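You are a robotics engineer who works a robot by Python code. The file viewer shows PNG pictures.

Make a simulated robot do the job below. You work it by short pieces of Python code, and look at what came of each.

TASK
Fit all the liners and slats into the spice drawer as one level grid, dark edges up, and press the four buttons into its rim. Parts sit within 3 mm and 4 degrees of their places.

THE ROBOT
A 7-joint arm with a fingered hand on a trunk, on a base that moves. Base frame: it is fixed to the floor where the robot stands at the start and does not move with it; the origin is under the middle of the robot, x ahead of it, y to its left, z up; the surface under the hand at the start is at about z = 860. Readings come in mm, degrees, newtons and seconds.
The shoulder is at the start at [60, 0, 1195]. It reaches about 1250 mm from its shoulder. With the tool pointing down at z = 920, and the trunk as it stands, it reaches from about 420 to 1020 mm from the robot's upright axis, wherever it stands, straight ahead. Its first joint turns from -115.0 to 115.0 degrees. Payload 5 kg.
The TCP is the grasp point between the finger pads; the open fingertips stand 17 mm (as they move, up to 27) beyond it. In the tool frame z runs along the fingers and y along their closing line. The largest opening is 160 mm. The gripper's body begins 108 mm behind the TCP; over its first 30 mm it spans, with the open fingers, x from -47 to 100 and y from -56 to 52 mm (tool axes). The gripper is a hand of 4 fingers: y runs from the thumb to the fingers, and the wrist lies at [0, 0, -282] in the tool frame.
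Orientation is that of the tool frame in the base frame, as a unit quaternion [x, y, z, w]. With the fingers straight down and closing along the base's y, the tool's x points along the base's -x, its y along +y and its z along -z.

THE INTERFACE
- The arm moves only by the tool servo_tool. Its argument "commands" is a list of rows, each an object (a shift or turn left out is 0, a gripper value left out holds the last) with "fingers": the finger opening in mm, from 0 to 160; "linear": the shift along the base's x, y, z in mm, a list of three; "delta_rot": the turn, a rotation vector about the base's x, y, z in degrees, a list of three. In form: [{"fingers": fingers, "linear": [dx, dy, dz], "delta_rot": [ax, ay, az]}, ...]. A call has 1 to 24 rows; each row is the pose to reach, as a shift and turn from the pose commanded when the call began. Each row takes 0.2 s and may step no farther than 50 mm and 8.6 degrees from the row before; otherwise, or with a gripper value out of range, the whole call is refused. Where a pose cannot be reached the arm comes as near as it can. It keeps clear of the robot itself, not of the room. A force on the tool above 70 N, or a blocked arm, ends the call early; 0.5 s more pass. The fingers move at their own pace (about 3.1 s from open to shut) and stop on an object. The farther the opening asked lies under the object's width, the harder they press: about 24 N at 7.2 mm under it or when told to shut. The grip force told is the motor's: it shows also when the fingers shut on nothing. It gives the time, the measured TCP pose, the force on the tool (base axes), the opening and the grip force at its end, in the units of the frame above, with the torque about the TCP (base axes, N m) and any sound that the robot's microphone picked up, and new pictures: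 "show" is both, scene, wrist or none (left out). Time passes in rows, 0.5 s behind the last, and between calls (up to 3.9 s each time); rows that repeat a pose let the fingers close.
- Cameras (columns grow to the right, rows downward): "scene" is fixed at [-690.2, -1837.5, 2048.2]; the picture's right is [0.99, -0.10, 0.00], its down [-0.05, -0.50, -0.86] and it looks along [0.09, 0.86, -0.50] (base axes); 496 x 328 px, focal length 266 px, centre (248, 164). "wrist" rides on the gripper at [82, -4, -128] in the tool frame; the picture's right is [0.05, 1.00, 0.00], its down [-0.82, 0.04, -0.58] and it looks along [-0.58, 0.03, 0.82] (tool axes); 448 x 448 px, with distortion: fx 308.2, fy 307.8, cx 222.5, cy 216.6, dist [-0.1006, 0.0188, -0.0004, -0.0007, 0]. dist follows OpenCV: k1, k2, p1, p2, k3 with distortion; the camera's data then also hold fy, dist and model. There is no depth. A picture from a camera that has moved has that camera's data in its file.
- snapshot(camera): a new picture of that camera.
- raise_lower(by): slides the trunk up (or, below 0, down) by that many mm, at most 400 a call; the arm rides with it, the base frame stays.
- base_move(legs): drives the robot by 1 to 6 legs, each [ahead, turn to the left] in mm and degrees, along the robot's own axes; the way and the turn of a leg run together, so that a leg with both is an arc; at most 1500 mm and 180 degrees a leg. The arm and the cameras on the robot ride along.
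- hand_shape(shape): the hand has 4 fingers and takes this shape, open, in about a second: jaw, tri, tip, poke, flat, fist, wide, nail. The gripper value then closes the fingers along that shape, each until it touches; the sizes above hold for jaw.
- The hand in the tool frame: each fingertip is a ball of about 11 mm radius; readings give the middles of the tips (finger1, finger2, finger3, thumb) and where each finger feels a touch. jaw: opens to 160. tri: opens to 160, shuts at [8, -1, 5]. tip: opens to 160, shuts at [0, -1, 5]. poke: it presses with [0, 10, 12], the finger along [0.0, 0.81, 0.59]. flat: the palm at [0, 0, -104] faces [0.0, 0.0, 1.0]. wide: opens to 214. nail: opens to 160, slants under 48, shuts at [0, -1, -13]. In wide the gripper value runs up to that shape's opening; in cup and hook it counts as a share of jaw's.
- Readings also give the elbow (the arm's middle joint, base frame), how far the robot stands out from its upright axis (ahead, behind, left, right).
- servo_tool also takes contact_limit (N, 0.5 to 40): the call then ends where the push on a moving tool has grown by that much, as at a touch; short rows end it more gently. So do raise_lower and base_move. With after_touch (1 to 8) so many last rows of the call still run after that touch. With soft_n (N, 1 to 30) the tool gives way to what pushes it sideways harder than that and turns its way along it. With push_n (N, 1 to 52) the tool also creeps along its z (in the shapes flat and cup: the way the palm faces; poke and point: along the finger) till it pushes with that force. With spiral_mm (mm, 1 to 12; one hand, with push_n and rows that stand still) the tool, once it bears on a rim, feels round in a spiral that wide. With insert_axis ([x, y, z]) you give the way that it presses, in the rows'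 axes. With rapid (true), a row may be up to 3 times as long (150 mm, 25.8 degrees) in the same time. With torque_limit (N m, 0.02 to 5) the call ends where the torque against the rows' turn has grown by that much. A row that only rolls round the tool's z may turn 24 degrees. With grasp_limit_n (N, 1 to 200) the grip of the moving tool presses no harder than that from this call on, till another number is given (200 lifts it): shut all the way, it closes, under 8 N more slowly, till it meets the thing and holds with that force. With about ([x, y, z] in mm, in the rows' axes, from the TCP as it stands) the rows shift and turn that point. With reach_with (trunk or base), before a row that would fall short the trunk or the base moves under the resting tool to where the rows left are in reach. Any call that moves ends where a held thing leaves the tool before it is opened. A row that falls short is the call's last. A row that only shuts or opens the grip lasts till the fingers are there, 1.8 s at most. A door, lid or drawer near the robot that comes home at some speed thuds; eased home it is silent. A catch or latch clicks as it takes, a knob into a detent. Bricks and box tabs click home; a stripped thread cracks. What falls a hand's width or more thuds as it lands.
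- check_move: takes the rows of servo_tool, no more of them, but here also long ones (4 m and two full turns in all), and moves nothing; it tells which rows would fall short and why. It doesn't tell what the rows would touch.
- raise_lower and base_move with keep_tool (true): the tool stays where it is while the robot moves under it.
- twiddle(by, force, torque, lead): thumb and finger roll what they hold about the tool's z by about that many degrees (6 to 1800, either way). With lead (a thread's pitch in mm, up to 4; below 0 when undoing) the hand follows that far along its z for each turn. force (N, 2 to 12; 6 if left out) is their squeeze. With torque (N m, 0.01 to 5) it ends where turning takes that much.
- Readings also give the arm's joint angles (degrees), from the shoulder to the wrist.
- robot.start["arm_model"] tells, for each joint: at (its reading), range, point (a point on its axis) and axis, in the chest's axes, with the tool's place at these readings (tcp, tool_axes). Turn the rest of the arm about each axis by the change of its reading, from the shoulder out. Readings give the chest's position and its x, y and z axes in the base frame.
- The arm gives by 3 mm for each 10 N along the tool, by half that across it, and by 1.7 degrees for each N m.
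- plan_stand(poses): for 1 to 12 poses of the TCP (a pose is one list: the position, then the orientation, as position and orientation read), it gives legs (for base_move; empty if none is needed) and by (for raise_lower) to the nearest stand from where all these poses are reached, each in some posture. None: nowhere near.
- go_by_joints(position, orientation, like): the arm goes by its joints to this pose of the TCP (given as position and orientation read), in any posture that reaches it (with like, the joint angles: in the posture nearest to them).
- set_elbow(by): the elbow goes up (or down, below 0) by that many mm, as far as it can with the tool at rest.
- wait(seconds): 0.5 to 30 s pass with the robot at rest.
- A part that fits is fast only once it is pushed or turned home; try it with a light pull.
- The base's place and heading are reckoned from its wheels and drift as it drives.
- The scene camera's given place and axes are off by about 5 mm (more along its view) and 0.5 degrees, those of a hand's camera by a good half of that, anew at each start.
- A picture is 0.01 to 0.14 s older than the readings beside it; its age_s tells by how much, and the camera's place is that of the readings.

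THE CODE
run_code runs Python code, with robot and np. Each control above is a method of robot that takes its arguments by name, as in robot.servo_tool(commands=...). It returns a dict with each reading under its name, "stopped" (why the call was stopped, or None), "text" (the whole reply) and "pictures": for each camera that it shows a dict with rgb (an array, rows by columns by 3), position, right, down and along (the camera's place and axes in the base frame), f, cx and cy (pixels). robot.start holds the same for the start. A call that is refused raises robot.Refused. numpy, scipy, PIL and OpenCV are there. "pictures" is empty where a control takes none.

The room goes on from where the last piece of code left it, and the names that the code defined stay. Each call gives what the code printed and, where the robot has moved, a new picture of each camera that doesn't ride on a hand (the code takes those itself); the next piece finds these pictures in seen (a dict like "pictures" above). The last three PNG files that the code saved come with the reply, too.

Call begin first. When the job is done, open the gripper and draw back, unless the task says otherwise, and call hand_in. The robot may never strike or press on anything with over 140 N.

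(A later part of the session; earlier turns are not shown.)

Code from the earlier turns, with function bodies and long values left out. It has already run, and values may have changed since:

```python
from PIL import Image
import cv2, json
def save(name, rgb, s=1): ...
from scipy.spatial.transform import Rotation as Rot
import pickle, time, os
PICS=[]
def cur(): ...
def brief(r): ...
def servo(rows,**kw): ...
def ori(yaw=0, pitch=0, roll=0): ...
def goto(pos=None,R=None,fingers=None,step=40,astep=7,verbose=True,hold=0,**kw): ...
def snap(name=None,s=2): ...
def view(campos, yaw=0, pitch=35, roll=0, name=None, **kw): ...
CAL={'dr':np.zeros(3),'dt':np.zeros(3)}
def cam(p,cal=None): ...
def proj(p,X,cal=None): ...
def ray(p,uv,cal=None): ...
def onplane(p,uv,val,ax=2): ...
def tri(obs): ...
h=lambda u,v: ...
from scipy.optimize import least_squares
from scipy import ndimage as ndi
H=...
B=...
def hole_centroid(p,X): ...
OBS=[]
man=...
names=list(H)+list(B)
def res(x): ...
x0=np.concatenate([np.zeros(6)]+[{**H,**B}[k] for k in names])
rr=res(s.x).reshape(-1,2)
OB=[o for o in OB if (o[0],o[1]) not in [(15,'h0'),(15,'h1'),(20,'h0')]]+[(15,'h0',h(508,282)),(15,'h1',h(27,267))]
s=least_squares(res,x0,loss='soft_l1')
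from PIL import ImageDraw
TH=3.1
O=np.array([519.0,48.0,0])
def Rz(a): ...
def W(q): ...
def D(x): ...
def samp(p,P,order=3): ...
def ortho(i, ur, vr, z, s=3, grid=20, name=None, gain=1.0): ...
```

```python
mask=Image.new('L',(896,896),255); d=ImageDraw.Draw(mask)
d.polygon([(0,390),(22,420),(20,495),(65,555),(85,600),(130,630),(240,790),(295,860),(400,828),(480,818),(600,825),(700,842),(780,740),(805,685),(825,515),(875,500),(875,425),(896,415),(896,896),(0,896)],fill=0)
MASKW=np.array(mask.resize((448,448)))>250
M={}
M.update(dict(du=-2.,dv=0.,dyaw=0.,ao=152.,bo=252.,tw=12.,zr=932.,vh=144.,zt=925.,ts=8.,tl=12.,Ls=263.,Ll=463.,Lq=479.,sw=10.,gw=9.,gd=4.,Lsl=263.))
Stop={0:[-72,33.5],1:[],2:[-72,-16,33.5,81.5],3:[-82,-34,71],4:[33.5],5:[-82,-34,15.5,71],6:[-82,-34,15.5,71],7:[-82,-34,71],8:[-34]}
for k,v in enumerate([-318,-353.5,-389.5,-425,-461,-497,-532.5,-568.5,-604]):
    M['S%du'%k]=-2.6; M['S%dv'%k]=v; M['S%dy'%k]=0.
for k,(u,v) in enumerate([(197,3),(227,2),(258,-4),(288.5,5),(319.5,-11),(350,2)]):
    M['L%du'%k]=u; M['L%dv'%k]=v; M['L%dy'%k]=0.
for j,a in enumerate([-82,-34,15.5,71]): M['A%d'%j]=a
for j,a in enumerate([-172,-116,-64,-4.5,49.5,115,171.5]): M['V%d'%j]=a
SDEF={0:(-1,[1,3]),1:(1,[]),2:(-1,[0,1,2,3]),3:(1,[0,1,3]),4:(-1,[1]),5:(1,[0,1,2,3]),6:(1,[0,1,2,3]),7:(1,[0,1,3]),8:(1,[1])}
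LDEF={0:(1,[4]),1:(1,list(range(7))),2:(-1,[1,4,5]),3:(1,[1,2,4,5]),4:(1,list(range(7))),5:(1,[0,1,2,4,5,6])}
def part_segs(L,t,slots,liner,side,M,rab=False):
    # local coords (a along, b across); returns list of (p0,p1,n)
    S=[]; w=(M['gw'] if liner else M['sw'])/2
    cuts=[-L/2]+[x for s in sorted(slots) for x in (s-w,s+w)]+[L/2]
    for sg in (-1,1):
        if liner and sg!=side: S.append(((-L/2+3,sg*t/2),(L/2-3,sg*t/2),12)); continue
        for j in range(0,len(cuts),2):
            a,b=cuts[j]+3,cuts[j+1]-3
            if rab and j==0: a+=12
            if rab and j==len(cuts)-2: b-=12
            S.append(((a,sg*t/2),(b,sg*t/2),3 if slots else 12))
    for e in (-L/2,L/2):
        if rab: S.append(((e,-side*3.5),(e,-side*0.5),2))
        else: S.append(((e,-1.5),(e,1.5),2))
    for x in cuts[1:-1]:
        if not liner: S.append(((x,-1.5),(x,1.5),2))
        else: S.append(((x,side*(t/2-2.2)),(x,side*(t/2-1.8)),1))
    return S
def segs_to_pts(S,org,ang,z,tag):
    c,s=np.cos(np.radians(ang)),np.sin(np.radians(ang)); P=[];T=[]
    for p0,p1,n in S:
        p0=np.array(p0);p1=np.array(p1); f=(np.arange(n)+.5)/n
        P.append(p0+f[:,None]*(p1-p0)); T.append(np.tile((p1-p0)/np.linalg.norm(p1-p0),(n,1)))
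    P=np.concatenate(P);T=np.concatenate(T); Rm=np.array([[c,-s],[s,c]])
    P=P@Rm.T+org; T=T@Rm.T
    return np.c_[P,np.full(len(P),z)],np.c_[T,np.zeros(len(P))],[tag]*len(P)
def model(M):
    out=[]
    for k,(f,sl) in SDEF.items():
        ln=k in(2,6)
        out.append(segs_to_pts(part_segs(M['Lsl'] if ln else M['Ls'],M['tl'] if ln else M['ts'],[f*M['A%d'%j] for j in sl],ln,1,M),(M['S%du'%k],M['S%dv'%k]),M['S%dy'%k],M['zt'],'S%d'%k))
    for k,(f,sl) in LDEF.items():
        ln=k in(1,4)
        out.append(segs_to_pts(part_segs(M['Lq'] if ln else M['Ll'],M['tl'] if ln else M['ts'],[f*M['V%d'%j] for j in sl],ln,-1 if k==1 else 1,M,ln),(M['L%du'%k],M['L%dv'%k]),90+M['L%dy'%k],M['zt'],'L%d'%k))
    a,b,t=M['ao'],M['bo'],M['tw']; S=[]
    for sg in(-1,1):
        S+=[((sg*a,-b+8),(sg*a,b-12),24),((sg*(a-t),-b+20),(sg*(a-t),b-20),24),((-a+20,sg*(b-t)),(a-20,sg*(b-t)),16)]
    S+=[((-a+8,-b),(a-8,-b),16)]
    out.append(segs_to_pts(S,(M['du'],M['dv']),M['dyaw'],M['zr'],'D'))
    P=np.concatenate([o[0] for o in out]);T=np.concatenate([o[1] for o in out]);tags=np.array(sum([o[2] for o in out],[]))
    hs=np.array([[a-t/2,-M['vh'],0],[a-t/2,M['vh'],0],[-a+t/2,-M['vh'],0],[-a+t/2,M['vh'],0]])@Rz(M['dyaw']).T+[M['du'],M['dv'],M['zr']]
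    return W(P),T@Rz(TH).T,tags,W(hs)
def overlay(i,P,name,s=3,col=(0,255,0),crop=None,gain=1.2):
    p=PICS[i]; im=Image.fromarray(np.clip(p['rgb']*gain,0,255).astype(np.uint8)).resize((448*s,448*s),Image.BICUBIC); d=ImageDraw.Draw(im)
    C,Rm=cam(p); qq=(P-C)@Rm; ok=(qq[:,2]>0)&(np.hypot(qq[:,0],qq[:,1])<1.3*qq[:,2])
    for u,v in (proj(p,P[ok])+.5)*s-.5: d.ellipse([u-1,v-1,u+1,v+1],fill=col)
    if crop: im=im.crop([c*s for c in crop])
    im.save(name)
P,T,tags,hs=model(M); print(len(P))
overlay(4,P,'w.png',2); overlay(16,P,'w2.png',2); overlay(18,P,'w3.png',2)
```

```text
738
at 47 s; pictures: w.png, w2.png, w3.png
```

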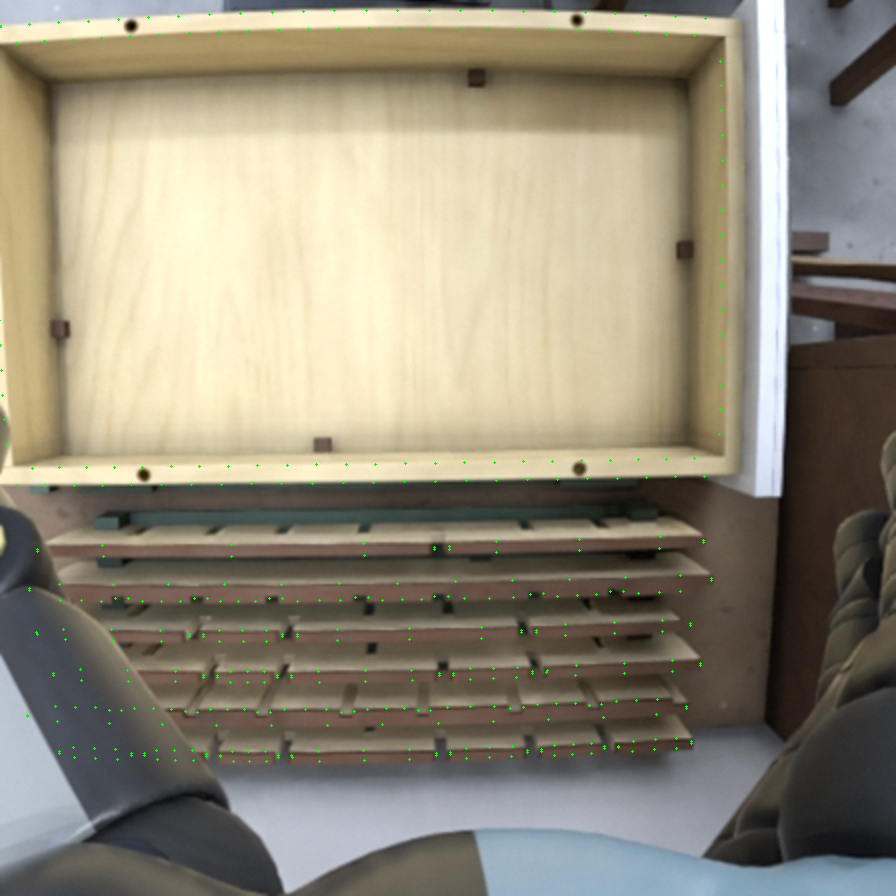

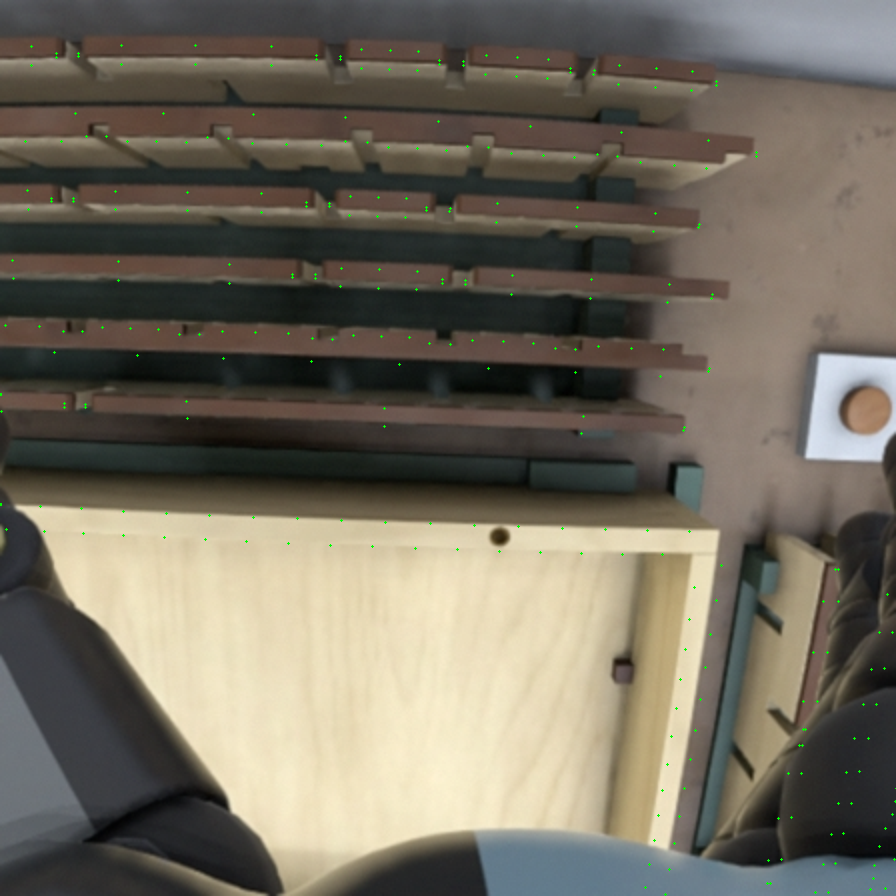

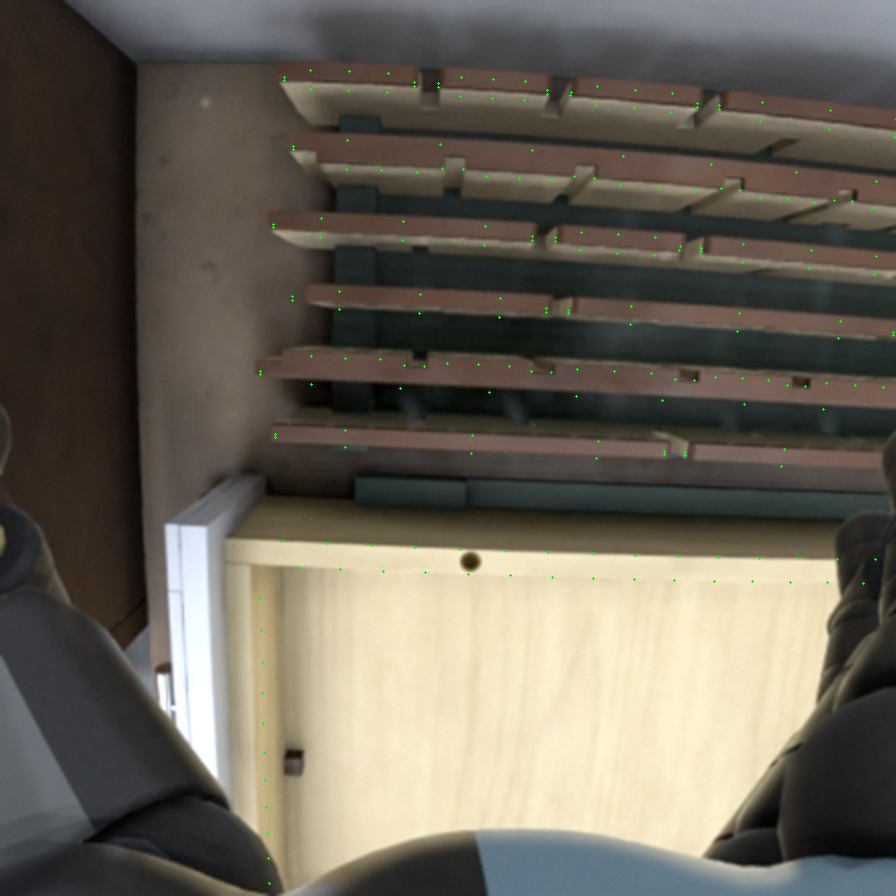

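```python
def chans(p):
    if 'ch' not in p:
        f=p['rgb'].astype(np.float32); s=f.sum(-1)+30
        red=(f[...,0]-f[...,1])/s
        p['ch']=(ndi.gaussian_filter(red,0.6),[ndi.gaussian_filter(f[...,c],0.4) for c in range(3)])
    return p['ch']
def visible(p,P,mask=None):
    C,Rm=cam(p); qq=(P-C)@Rm; ok=(qq[:,2]>0)&(np.hypot(qq[:,0],qq[:,1])<1.2*qq[:,2])
    uv=proj(p,P); ok&=(uv>5).all(1)&(uv<442).all(1)
    ij=np.clip(np.round(uv),0,447).astype(int)
    ok&=(MASKW if mask is None else mask)[ij[:,1],ij[:,0]]
    return ok,uv
def measure(p,P,T,isred,win,mask=None,fine=False):
    ok,uv=visible(p,P,mask); idx=np.where(ok)[0]
    if len(idx)==0: return idx,np.zeros((0,2)),np.zeros((0,2)),np.zeros(0)
    uv=uv[idx]; t=proj(p,P[idx]+T[idx])-uv; sc=np.linalg.norm(t,axis=1); t/=sc[:,None]; n=np.c_[-t[:,1],t[:,0]]
    s=np.arange(-win-0.5,win+0.51,0.125)
    red,rgb=chans(p)
    Q=uv[:,None,None,:]+s[None,:,None,None]*n[:,None,None,:]+np.array([-0.7,0,0.7])[None,None,:,None]*t[:,None,None,:]
    f=lambda im:ndi.map_coordinates(im,[Q[...,1],Q[...,0]],order=1).mean(2)
    df=lambda a:a[:,8:]-a[:,:-8]
    gr=np.abs(df(f(red))); cs=[f(c) for c in rgb]; gc=np.sqrt(sum(df(c)**2 for c in cs))
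    g=np.where((isred[idx]&(not fine))[:,None],gr*600,gc)
    g=ndi.gaussian_filter1d(g,2,axis=1,mode='nearest')
    k=g.argmax(1); ss=s[4:-4][k]; good=(k>0)&(k<g.shape[1]-1)&(g.max(1)>5)
    w=np.clip(g.max(1)/20,0.2,1)
    return idx[good],(uv+ss[:,None]*n)[good],n[good],w[good]
USE=[4,5,6,7,8,9,10,11,12,13,14,15,16,17,18,19,20,21]
for i in USE: PICS[i]['fix']=np.zeros(6)
M['L2v']=-8; M['bo']=254
keys=list(M)
def BA(win,fine,keys=keys,iters=2,ps=(0.7,0.15)):
    P,T,tags,hs=model(M); isred=tags!='D'
    obs={i:measure(PICS[i],P,T,isred,win,fine=fine) for i in USE}
    hob={i:[(int(k[1]),uv) for ii,k,uv in OB if ii==i and k[0]=='h'] for i in USE}
    nk=len(keys); nx=nk+6+6*len(USE)
    def rs(i,P,hs):
        idx,uv,n,w=obs[i]
        r=((proj(PICS[i],P[idx])-uv)*n).sum(1)*w/0.4
        return np.concatenate([r]+[(proj(PICS[i],hs[k])-u)/0.25 for k,u in hob[i]])
    for it in range(iters):
        P,T,tags,hs=model(M)
        dP=[]
        for k in keys:
            M2=dict(M); M2[k]+=0.01; a=model(M2); dP.append((a[0],a[3]))
        A=np.zeros((nx,nx)); b=np.zeros(nx); allr=[]
        for j,i in enumerate(USE):
            r=rs(i,P,hs); J=np.zeros((len(r),nx)); allr.append(r)
            for c in range(nk): J[:,c]=(rs(i,*dP[c])-r)/0.01
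            for c in range(6):
                v=CAL['dr'] if c<3 else CAL['dt']; v[c%3]+=0.01; J[:,nk+c]=(rs(i,P,hs)-r)/0.01; v[c%3]-=0.01
                v=PICS[i]['fix']; v[c]+=0.01; J[:,nk+6+6*j+c]=(rs(i,P,hs)-r)/0.01; v[c]-=0.01
            w=1/(1+(r/2)**2)
            A+=J.T@(J*w[:,None]); b-=J.T@(r*w)
        x=np.concatenate([np.zeros(nk),CAL['dr'],CAL['dt']]+[PICS[i]['fix'] for i in USE])
        sg=np.concatenate([np.full(nk,10.),[.3]*3,[3]*3]+[[ps[0]]*3+[ps[1]]*3]*len(USE))
        A+=np.diag(1/sg**2); b-=x/sg**2
        dx=np.linalg.solve(A,b)
        for c,k in enumerate(keys): M[k]+=dx[c]
        CAL['dr']=CAL['dr']+dx[nk:nk+3]; CAL['dt']=CAL['dt']+dx[nk+3:nk+6]
        for j,i in enumerate(USE): PICS[i]['fix']=PICS[i]['fix']+dx[nk+6+6*j:nk+12+6*j]
    allr=np.concatenate(allr); print('win',win,'n',len(allr),'med',np.median(np.abs(allr))*0.4)
t0=time.time()
for win,fine in [(3.5,False),(3,False),(2.5,False),(2,False),(1.5,True),(1.25,True)]: BA(win,fine)
print(time.time()-t0)
print({k:round(v,2) for k,v in M.items()}); print(CAL)
for i in USE: print(i,PICS[i]['fix'],PICS[i]['read']['joint angles'])
P,T,tags,hs=model(M)
overlay(4,P,'w.png',2); overlay(16,P,'w2.png',2); overlay(18,P,'w3.png',2)
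```

```text
win 3.5 n 4655 med 0.16941734335251005
win 3 n 5066 med 0.15702856629991327
win 2.5 n 5008 med 0.14340251689255135
win 2 n 4938 med 0.13735368660338815
win 1.5 n 4536 med 0.17491852637891153
win 1.25 n 4514 med 0.15327178280870735
13.411738872528076
{'du': np.float64(-1.77), 'dv': np.float64(-0.04), 'dyaw': np.float64(0.02), 'ao': np.float64(151.98), 'bo': np.float64(255.92), 'tw': np.float64(12.19), 'zr': np.float64(930.54), 'vh': np.float64(143.94), 'zt': np.float64(921.43), 'ts': np.float64(8.99), 'tl': np.float64(13.3), 'Ls': np.float64(265.51), 'Ll': np.float64(465.55), 'Lq': np.float64(480.7), 'sw': np.float64(8.61), 'gw': np.float64(8.39), 'gd': np.float64(4.0), 'Lsl': np.float64(265.77), 'S0u': np.float64(-1.75), 'S0v': np.float64(-316.18), 'S0y': np.float64(-0.03), 'S1u': np.float64(-1.97), 'S1v': np.float64(-352.46), 'S1y': np.float64(-0.11), 'S2u': np.float64(-1.86), 'S2v': np.float64(-388.52), 'S2y': np.float64(-0.06), 'S3u': np.float64(-1.83), 'S3v': np.float64(-424.21), 'S3y': np.float64(-0.05), 'S4u': np.float64(-1.71), 'S4v': np.float64(-460.21), 'S4y': np.float64(-0.08), 'S5u': np.float64(-1.92), 'S5v': np.float64(-496.21), 'S5y': np.float64(-0.08), 'S6u': np.float64(-1.86), 'S6v': np.float64(-532.02), 'S6y': np.float64(-0.04), 'S7u': np.float64(-1.98), 'S7v': np.float64(-568.01), 'S7y': np.float64(-0.04), 'S8u': np.float64(-1.91), 'S8v': np.float64(-604.02), 'S8y': np.float64(-0.03), 'L0u': np.float64(198.41), 'L0v': np.float64(3.91), 'L0y': np.float64(0.02), 'L1u': np.float64(229.52), 'L1v': np.float64(3.94), 'L1y': np.float64(0.0), 'L2u': np.float64(260.32), 'L2v': np.float64(-10.47), 'L2y': np.float64(0.04), 'L3u': np.float64(290.64), 'L3v': np.float64(6.57), 'L3y': np.float64(0.02), 'L4u': np.float64(321.67), 'L4v': np.float64(-8.46), 'L4y':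 np.float64(0.03), 'L5u': np.float64(353.26), 'L5v': np.float64(4.23), 'L5y': np.float64(0.03), 'A0': np.float64(-81.61), 'A1': np.float64(-33.87), 'A2': np.float64(16.17), 'A3': np.float64(71.9), 'V0': np.float64(-176.2), 'V1': np.float64(-119.75), 'V2': np.float64(-67.96), 'V3': np.float64(-7.92), 'V4': np.float64(45.87), 'V5': np.float64(111.8), 'V6': np.float64(167.71)}
{'dr': array([ 0.24, -0.15,  0.16]), 'dt': array([-2.98, -2.11,  1.5 ])}
4 [ 1.24  0.09  0.67  0.06 -0.05  0.02] [14.2, 31.5, 32.3, 91.5, -7.0, 90.2, -70.0]
5 [-0.18 -0.1   0.23 -0.2  -0.11 -0.09] [26.7, 34.9, 26.0, 95.6, -15.1, 83.7, -85.1]
6 [-0.85 -0.76  0.47 -0.14 -0.   -0.06] [1.5, 40.6, 33.2, 88.5, -6.4, 83.1, -57.9]
7 [-0.34  0.59 -0.28 -0.01 -0.11  0.08] [21.3, 18.4, 32.6, 100.9, -3.7, 92.7, -76.6]
8 [ 0.3  -0.03 -0.26 -0.07 -0.02 -0.06] [24.6, 16.8, 24.3, 102.4, 11.0, 80.6, -48.6]
9 [-0.1   0.9  -0.98  0.   -0.   -0.09] [30.5, 7.5, 16.1, 113.7, 24.2, 67.7, -25.5]
10 [ 0.18 -0.5  -0.74 -0.05 -0.01 -0.01] [45.9, 27.6, 7.9, 107.2, 17.7, 62.6, -48.7]
11 [ 0.09  0.65 -1.2   0.08 -0.02 -0.03] [50.2, 34.9, 5.8, 97.0, 15.6, 66.8, -53.6]
12 [-0.2  -0.82  0.6  -0.07  0.04 -0.01] [53.8, 43.4, 3.9, 80.7, 13.1, 76.0, -56.0]
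13 [-0.14 -0.2   0.25 -0.04 -0.08 -0.08] [48.2, 21.2, 0.1, 108.1, 30.5, 56.0, -21.3]
14 [-0.19  0.08 -0.51  0.03 -0.06  0.18] [38.8, 19.9, -3.7, 120.0, 42.2, 28.5, 9.3]
15 [ 0.29 -0.32 -0.01 -0.04 -0.11  0.06] [4.2, 4.1, -3.8, 129.0, 12.3, 22.8, 68.8]
16 [-0.33  0.71  0.64  0.02  0.16 -0.05] [5.2, 23.6, -1.5, 117.0, 17.1, 15.4, 65.1]
17 [ 0.44 -0.72 -0.1  -0.02 -0.12  0.02] [-19.5, 24.6, -13.9, 116.7, 13.4, 14.8, 82.9]
18 [-0.84 -0.34  0.14  0.01  0.01  0.1 ] [-37.5, 27.7, -20.8, 113.3, 8.4, 16.0, 100.1]
19 [-0.32  0.27  0.45 -0.1  -0.11 -0.05] [-60.0, 18.8, -41.0, 130.5, 4.0, 2.3, 107.5]
20 [ 0.6   0.14 -0.05 -0.03 -0.05 -0.04] [20.9, 12.3, 13.5, 135.7, -56.3, -4.2, 135.8]
21 [ 0.35  0.36  0.7  -0.05 -0.13  0.06] [97.5, 25.4, 124.1, 132.5, -49.3, 42.8, 142.9]
at 47 s; pictures: w.png, w2.png, w3.png
```

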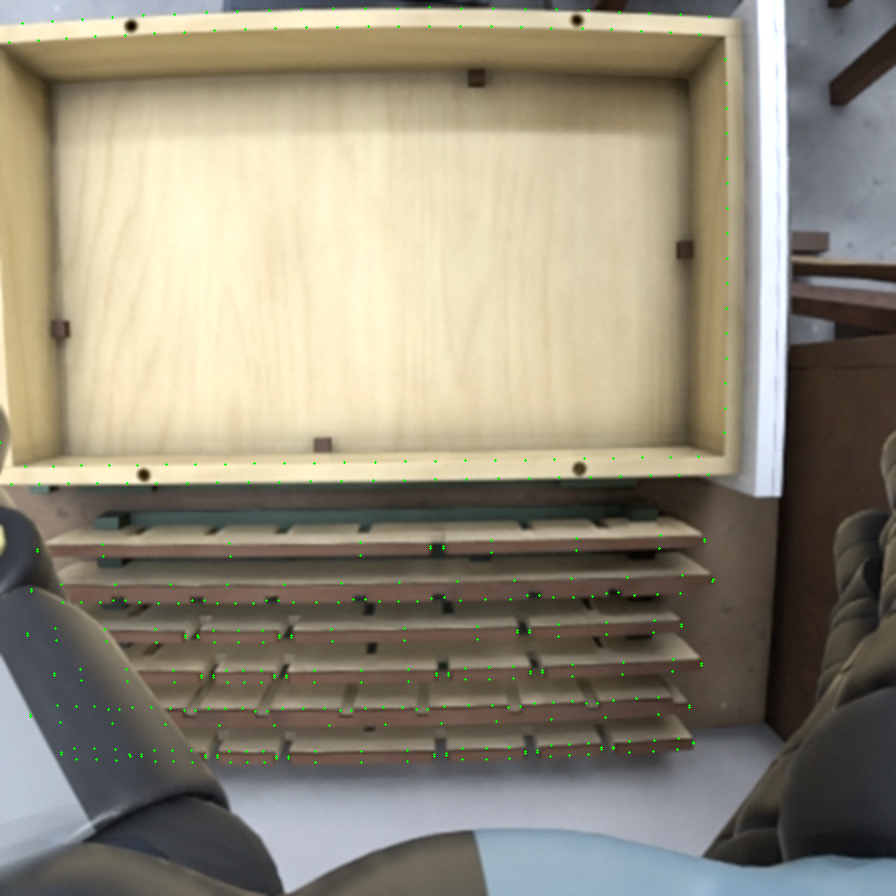

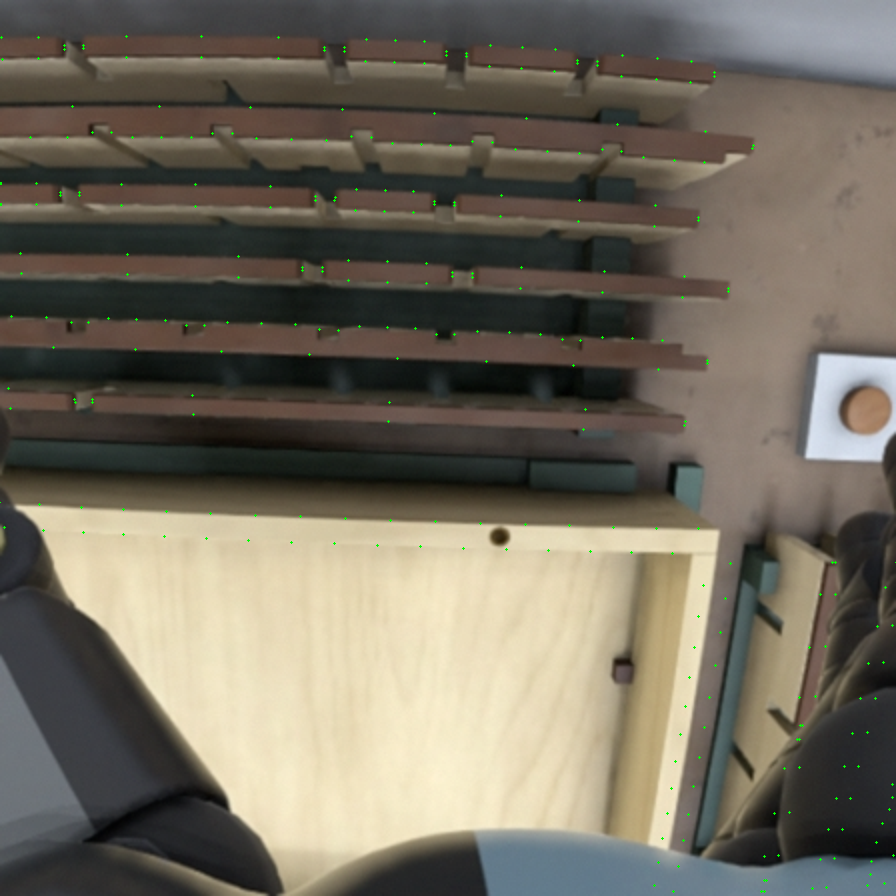

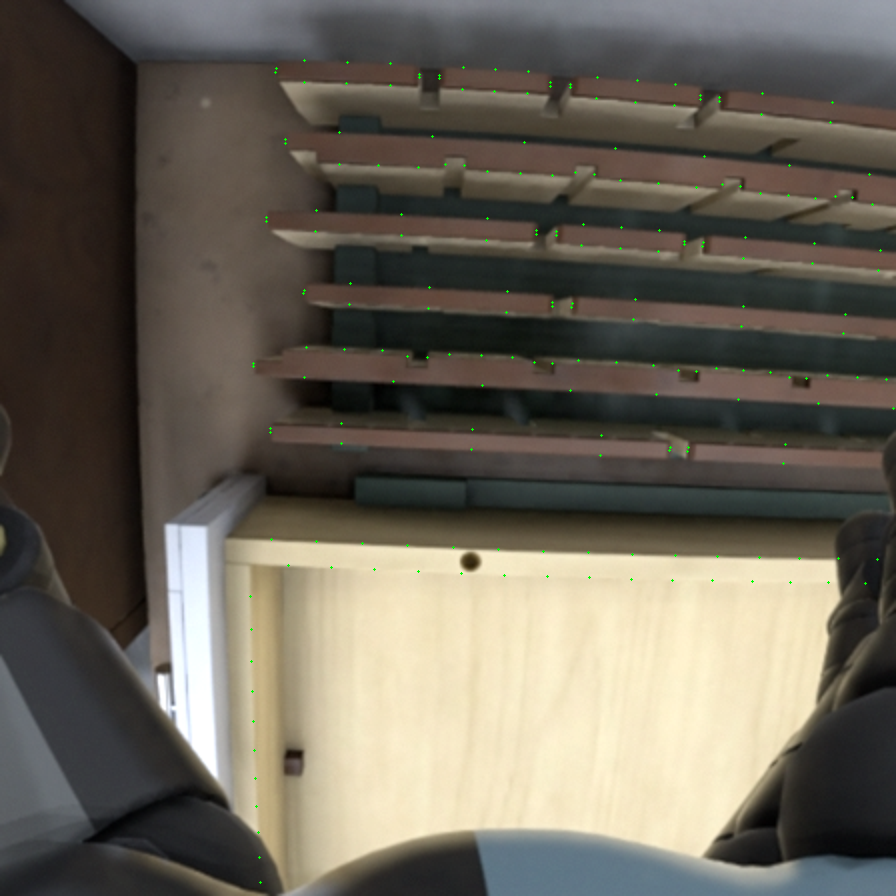

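```python
M['vh0']=-148.; M['vh1']=140.; M['dv']=4.; M['bo']=252.
_model=model
def model(M):
    P,T,tags,hs=_model(M); a,t=M['ao'],M['tw']
    hs=np.array([[a-t/2,M['vh0'],0],[a-t/2,M['vh1'],0],[-a+t/2,M['vh0'],0],[-a+t/2,M['vh1'],0]])@Rz(M['dyaw']).T+[M['du'],M['dv'],M['zr']]
    return P,T,tags,W(hs)
keys=[k for k in M if k!='vh']
for win,fine in [(2.5,False),(2,False),(1.5,False),(1.25,True),(1.25,True)]: BA(win,fine,keys)
print({k:round(float(v),2) for k,v in M.items()}); print(CAL)
print(np.std([PICS[i]['fix'] for i in USE],0))
def face(i,kind,k,side,s=3,zr=(850,930),gain=1.4):
    t=(12 if (kind,k) in [('S',2),('S',6),('L',1),('L',4)] else 8)/2
    L=140 if kind=='S' else 250
    a=np.arange(-L,L,1/s); z=np.arange(zr[1],zr[0],-1/s); A_,Z=np.meshgrid(a,z)
    u,v=M['%s%du'%(kind,k)],M['%s%dv'%(kind,k)]
    Q=np.stack([u+A_,np.full_like(A_,v+side*t),Z],-1) if kind=='S' else np.stack([np.full_like(A_,u+side*t),v+A_,Z],-1)
    im=Image.fromarray(np.clip(samp(PICS[i],W(Q))*gain,0,255).astype(np.uint8)); d=ImageDraw.Draw(im)
    for x in range(-L+(L%20),L,20): d.line([((x+L)*s,0),((x+L)*s,6)],fill=(255,255,0)); d.text(((x+L)*s-8,6),str(x),fill=(255,255,0))
    for zz in range(zr[0]+10,zr[1],10): d.line([(0,(zr[1]-zz)*s),(6,(zr[1]-zz)*s)],fill=(255,255,0)); d.text((8,(zr[1]-zz)*s-5),str(zz),fill=(255,255,0))
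    d.text((2*L*s-80,(zr[1]-zr[0])*s-14),'%s%d pic%d'%(kind,k,i),fill=(0,255,255))
    return np.array(im)
def sheet(ims,cols,name):
    while len(ims)%cols: ims.append(np.zeros_like(ims[0]))
    Image.fromarray(np.concatenate([np.concatenate(ims[j:j+cols],1) for j in range(0,len(ims),cols)],0)).save(name)
sheet([face(9,'S',0,1,2.5),face(9,'S',1,1,2.5),face(12,'S',2,-1,2.5),face(12,'S',3,-1,2.5),face(10,'S',3,1,2.5),face(10,'S',4,1,2.5),face(11,'S',5,1,2.5),face(11,'S',6,1,2.5),face(11,'S',7,1,2.5),face(11,'S',8,1,2.5)],2,'w.png')
sheet([face(4,'L',0,-1,2.5),face(4,'L',1,-1,2.5),face(19,'L',2,-1,2.5),face(19,'L',3,-1,2.5),face(17,'L',4,-1,2.5),face(17,'L',5,-1,2.5)],1,'w2.png')
```

```text
win 2.5 n 5259 med 0.13468911077559984
win 2 n 5228 med 0.1292972458815009
win 1.5 n 5135 med 0.12472831527445168
win 1.25 n 4657 med 0.16277114495504846
win 1.25 n 4780 med 0.14757665133760126
{'du': -1.89, 'dv': 3.98, 'dyaw': 0.01, 'ao': 152.07, 'bo': 252.14, 'tw': 12.15, 'zr': 930.34, 'vh': 143.94, 'zt': 921.42, 'ts': 9.01, 'tl': 13.33, 'Ls': 265.6, 'Ll': 465.63, 'Lq': 480.78, 'sw': 8.6, 'gw': 8.31, 'gd': 4.0, 'Lsl': 265.89, 'S0u': -1.79, 'S0v': -316.12, 'S0y': -0.02, 'S1u': -2.0, 'S1v': -352.32, 'S1y': -0.1, 'S2u': -1.88, 'S2v': -388.35, 'S2y': -0.06, 'S3u': -1.85, 'S3v': -424.07, 'S3y': -0.0, 'S4u': -1.71, 'S4v': -460.11, 'S4y': -0.07, 'S5u': -1.93, 'S5v': -496.09, 'S5y': -0.07, 'S6u': -1.82, 'S6v': -531.98, 'S6y': -0.06, 'S7u': -1.96, 'S7v': -567.96, 'S7y': -0.02, 'S8u': -1.89, 'S8v': -604.0, 'S8y': -0.02, 'L0u': 198.38, 'L0v': 3.98, 'L0y': 0.01, 'L1u': 229.53, 'L1v': 4.02, 'L1y': -0.01, 'L2u': 260.36, 'L2v': -10.46, 'L2y': 0.01, 'L3u': 290.65, 'L3v': 6.58, 'L3y': 0.01, 'L4u': 321.68, 'L4v': -8.45, 'L4y': 0.03, 'L5u': 353.28, 'L5v': 4.22, 'L5y': 0.02, 'A0': -81.66, 'A1': -33.89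, 'A2': 16.31, 'A3': 71.92, 'V0': -176.12, 'V1': -119.83, 'V2': -68.0, 'V3': -7.96, 'V4': 45.91, 'V5': 111.85, 'V6': 167.83, 'vh0': -148.01, 'vh1': 140.09}
{'dr': array([ 0.23, -0.14,  0.16]), 'dt': array([-3.07, -2.2 ,  1.4 ])}
[0.5  0.52 0.57 0.06 0.07 0.07]
at 47 s; pictures: w.png, w2.png
```

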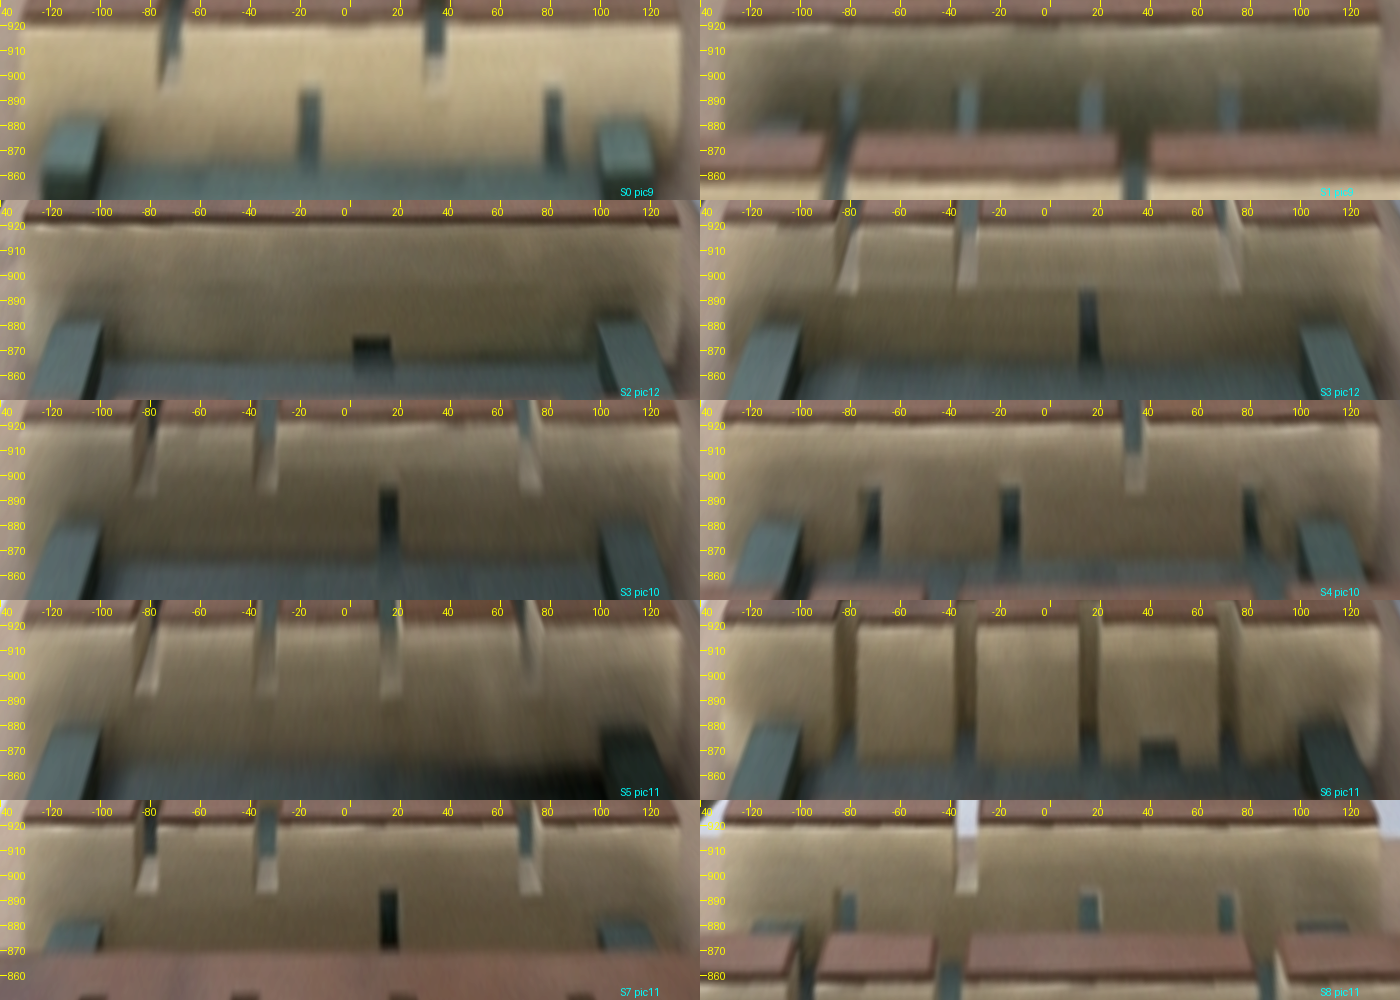

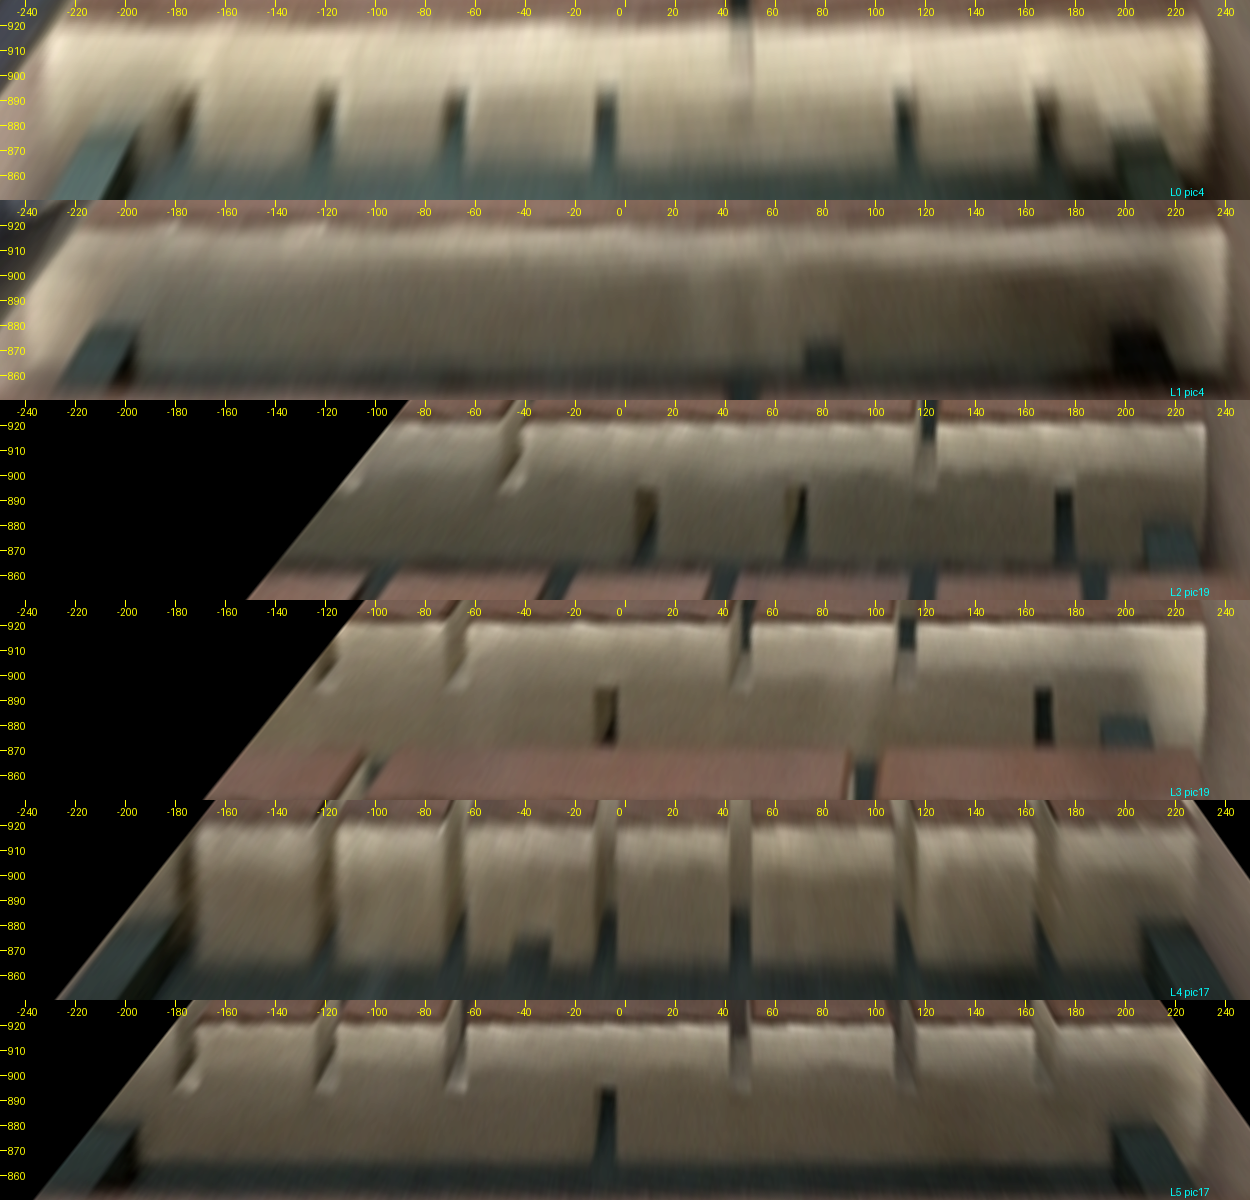

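```python
du,dv=M['du'],M['dv']; O=W([du,dv,0])
for k in list(M):
    if k[0] in 'SL' and k[1].isdigit():
        if k[2]=='u': M[k]-=du
        if k[2]=='v': M[k]-=dv
M['du']=0.;M['dv']=0.
print(O)
print('floor c',[D(tri(o)[0]) for o in [[(7,h(155,213)),(9,h(233,546)),(15,h(594,671))],[(7,h(176,535)),(9,h(556,545)),(5,h(306,489)),(15,h(627,306))]]])
KEY={'far':[(7,h(396,527)),(9,h(553,307)),(15,h(334,298)),(19,h(732,443)),(4,h(322,444)),(6,h(63,452))],
'near':[(7,h(530,211)),(9,h(216,161)),(4,h(476,78)),(15,h(180,653)),(5,h(807,50))],
'-v':[(7,h(167,428)),(9,h(445,541)),(4,h(60,329)),(5,h(309,333)),(15,h(610,440))],
'+v':[(7,h(708,359)),(4,h(684,250)),(6,h(497,210)),(19,h(267,670))]}
for k,o in KEY.items(): print(k,D(tri(o)[0]),tri(o)[1])
for k in man: X,e=tri([(i,h(u,v)) for i,u,v in man[k]]); print(k,D(X),e)
print('spot',D(tri([(10,h(533,272)),(11,h(545,77)),(14,h(224,325)),(5,h(241,361))])[0]))
ims=[]
for (u,v),ii in [((134,-37),[19,15,6,5]),((-134,80),[7,4,5,15]),((43,-234),[5,15,16,4]),((-8,234),[6,19,18,4])]:
    for i in ii: ims.append(np.array(ortho(i,(u-20,u+20),(v-20,v+20),876,6,10)))
sheet(ims,4,'w.png')
ims=[]
for i in [10,11,12,14]: ims.append(np.array(ortho(i,(170,240),(-570,-320),874,4,10)))
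sheet(ims,1,'w2.png')
```

```text
[516.89  51.87   0.  ]
floor c [array([-140.24, -239.62,  869.14]), array([ 140.72, -240.12,  864.82])]
far [133.74 -38.01 874.55] [[0.0, 0.5], [-0.1, 0.2], [0.1, 0.7], [-0.4, 0.3], [0.1, 0.3], [-0.1, 0.1]]
near [-133.38   79.16  874.34] [[-0.1, 0.3], [-0.3, 0.3], [0.2, -0.1], [-0.3, -0.2], [-0.1, -0.0]]
-v [  44.15 -233.73  874.58] [[-0.3, 0.3], [-0.5, -0.3], [0.0, -0.0], [-0.2, 0.3], [-0.2, -0.0]]
+v [ -8.77 233.78 874.67] [[-0.2, 0.1], [0.2, -0.2], [0.0, 0.2], [0.0, 0.1]]
b0 [ 205.52 -360.05  874.52] [[0.1, -0.1], [-0.4, -0.0], [0.2, 0.6], [0.6, 0.5], [0.0, 0.5], [0.2, 0.1], [-0.2, 0.7]]
b1 [ 205.57 -420.04  874.01] [[0.1, -0.4], [-0.2, 0.2], [-0.4, 0.6], [-0.2, 0.4], [0.1, -0.2], [0.1, 0.4]]
b2 [ 205.57 -480.11  874.34] [[0.0, -0.1], [-0.1, 0.4], [-0.8, 0.5], [0.1, 0.1], [0.4, 0.3]]
b3 [ 205.61 -540.07  874.53] [[0.0, 0.2], [-0.1, 0.4], [-1.0, 0.4], [0.5, 0.3]]
spot [  59.36 -280.66  857.8 ]
at 47 s; pictures: w.png, w2.png
```

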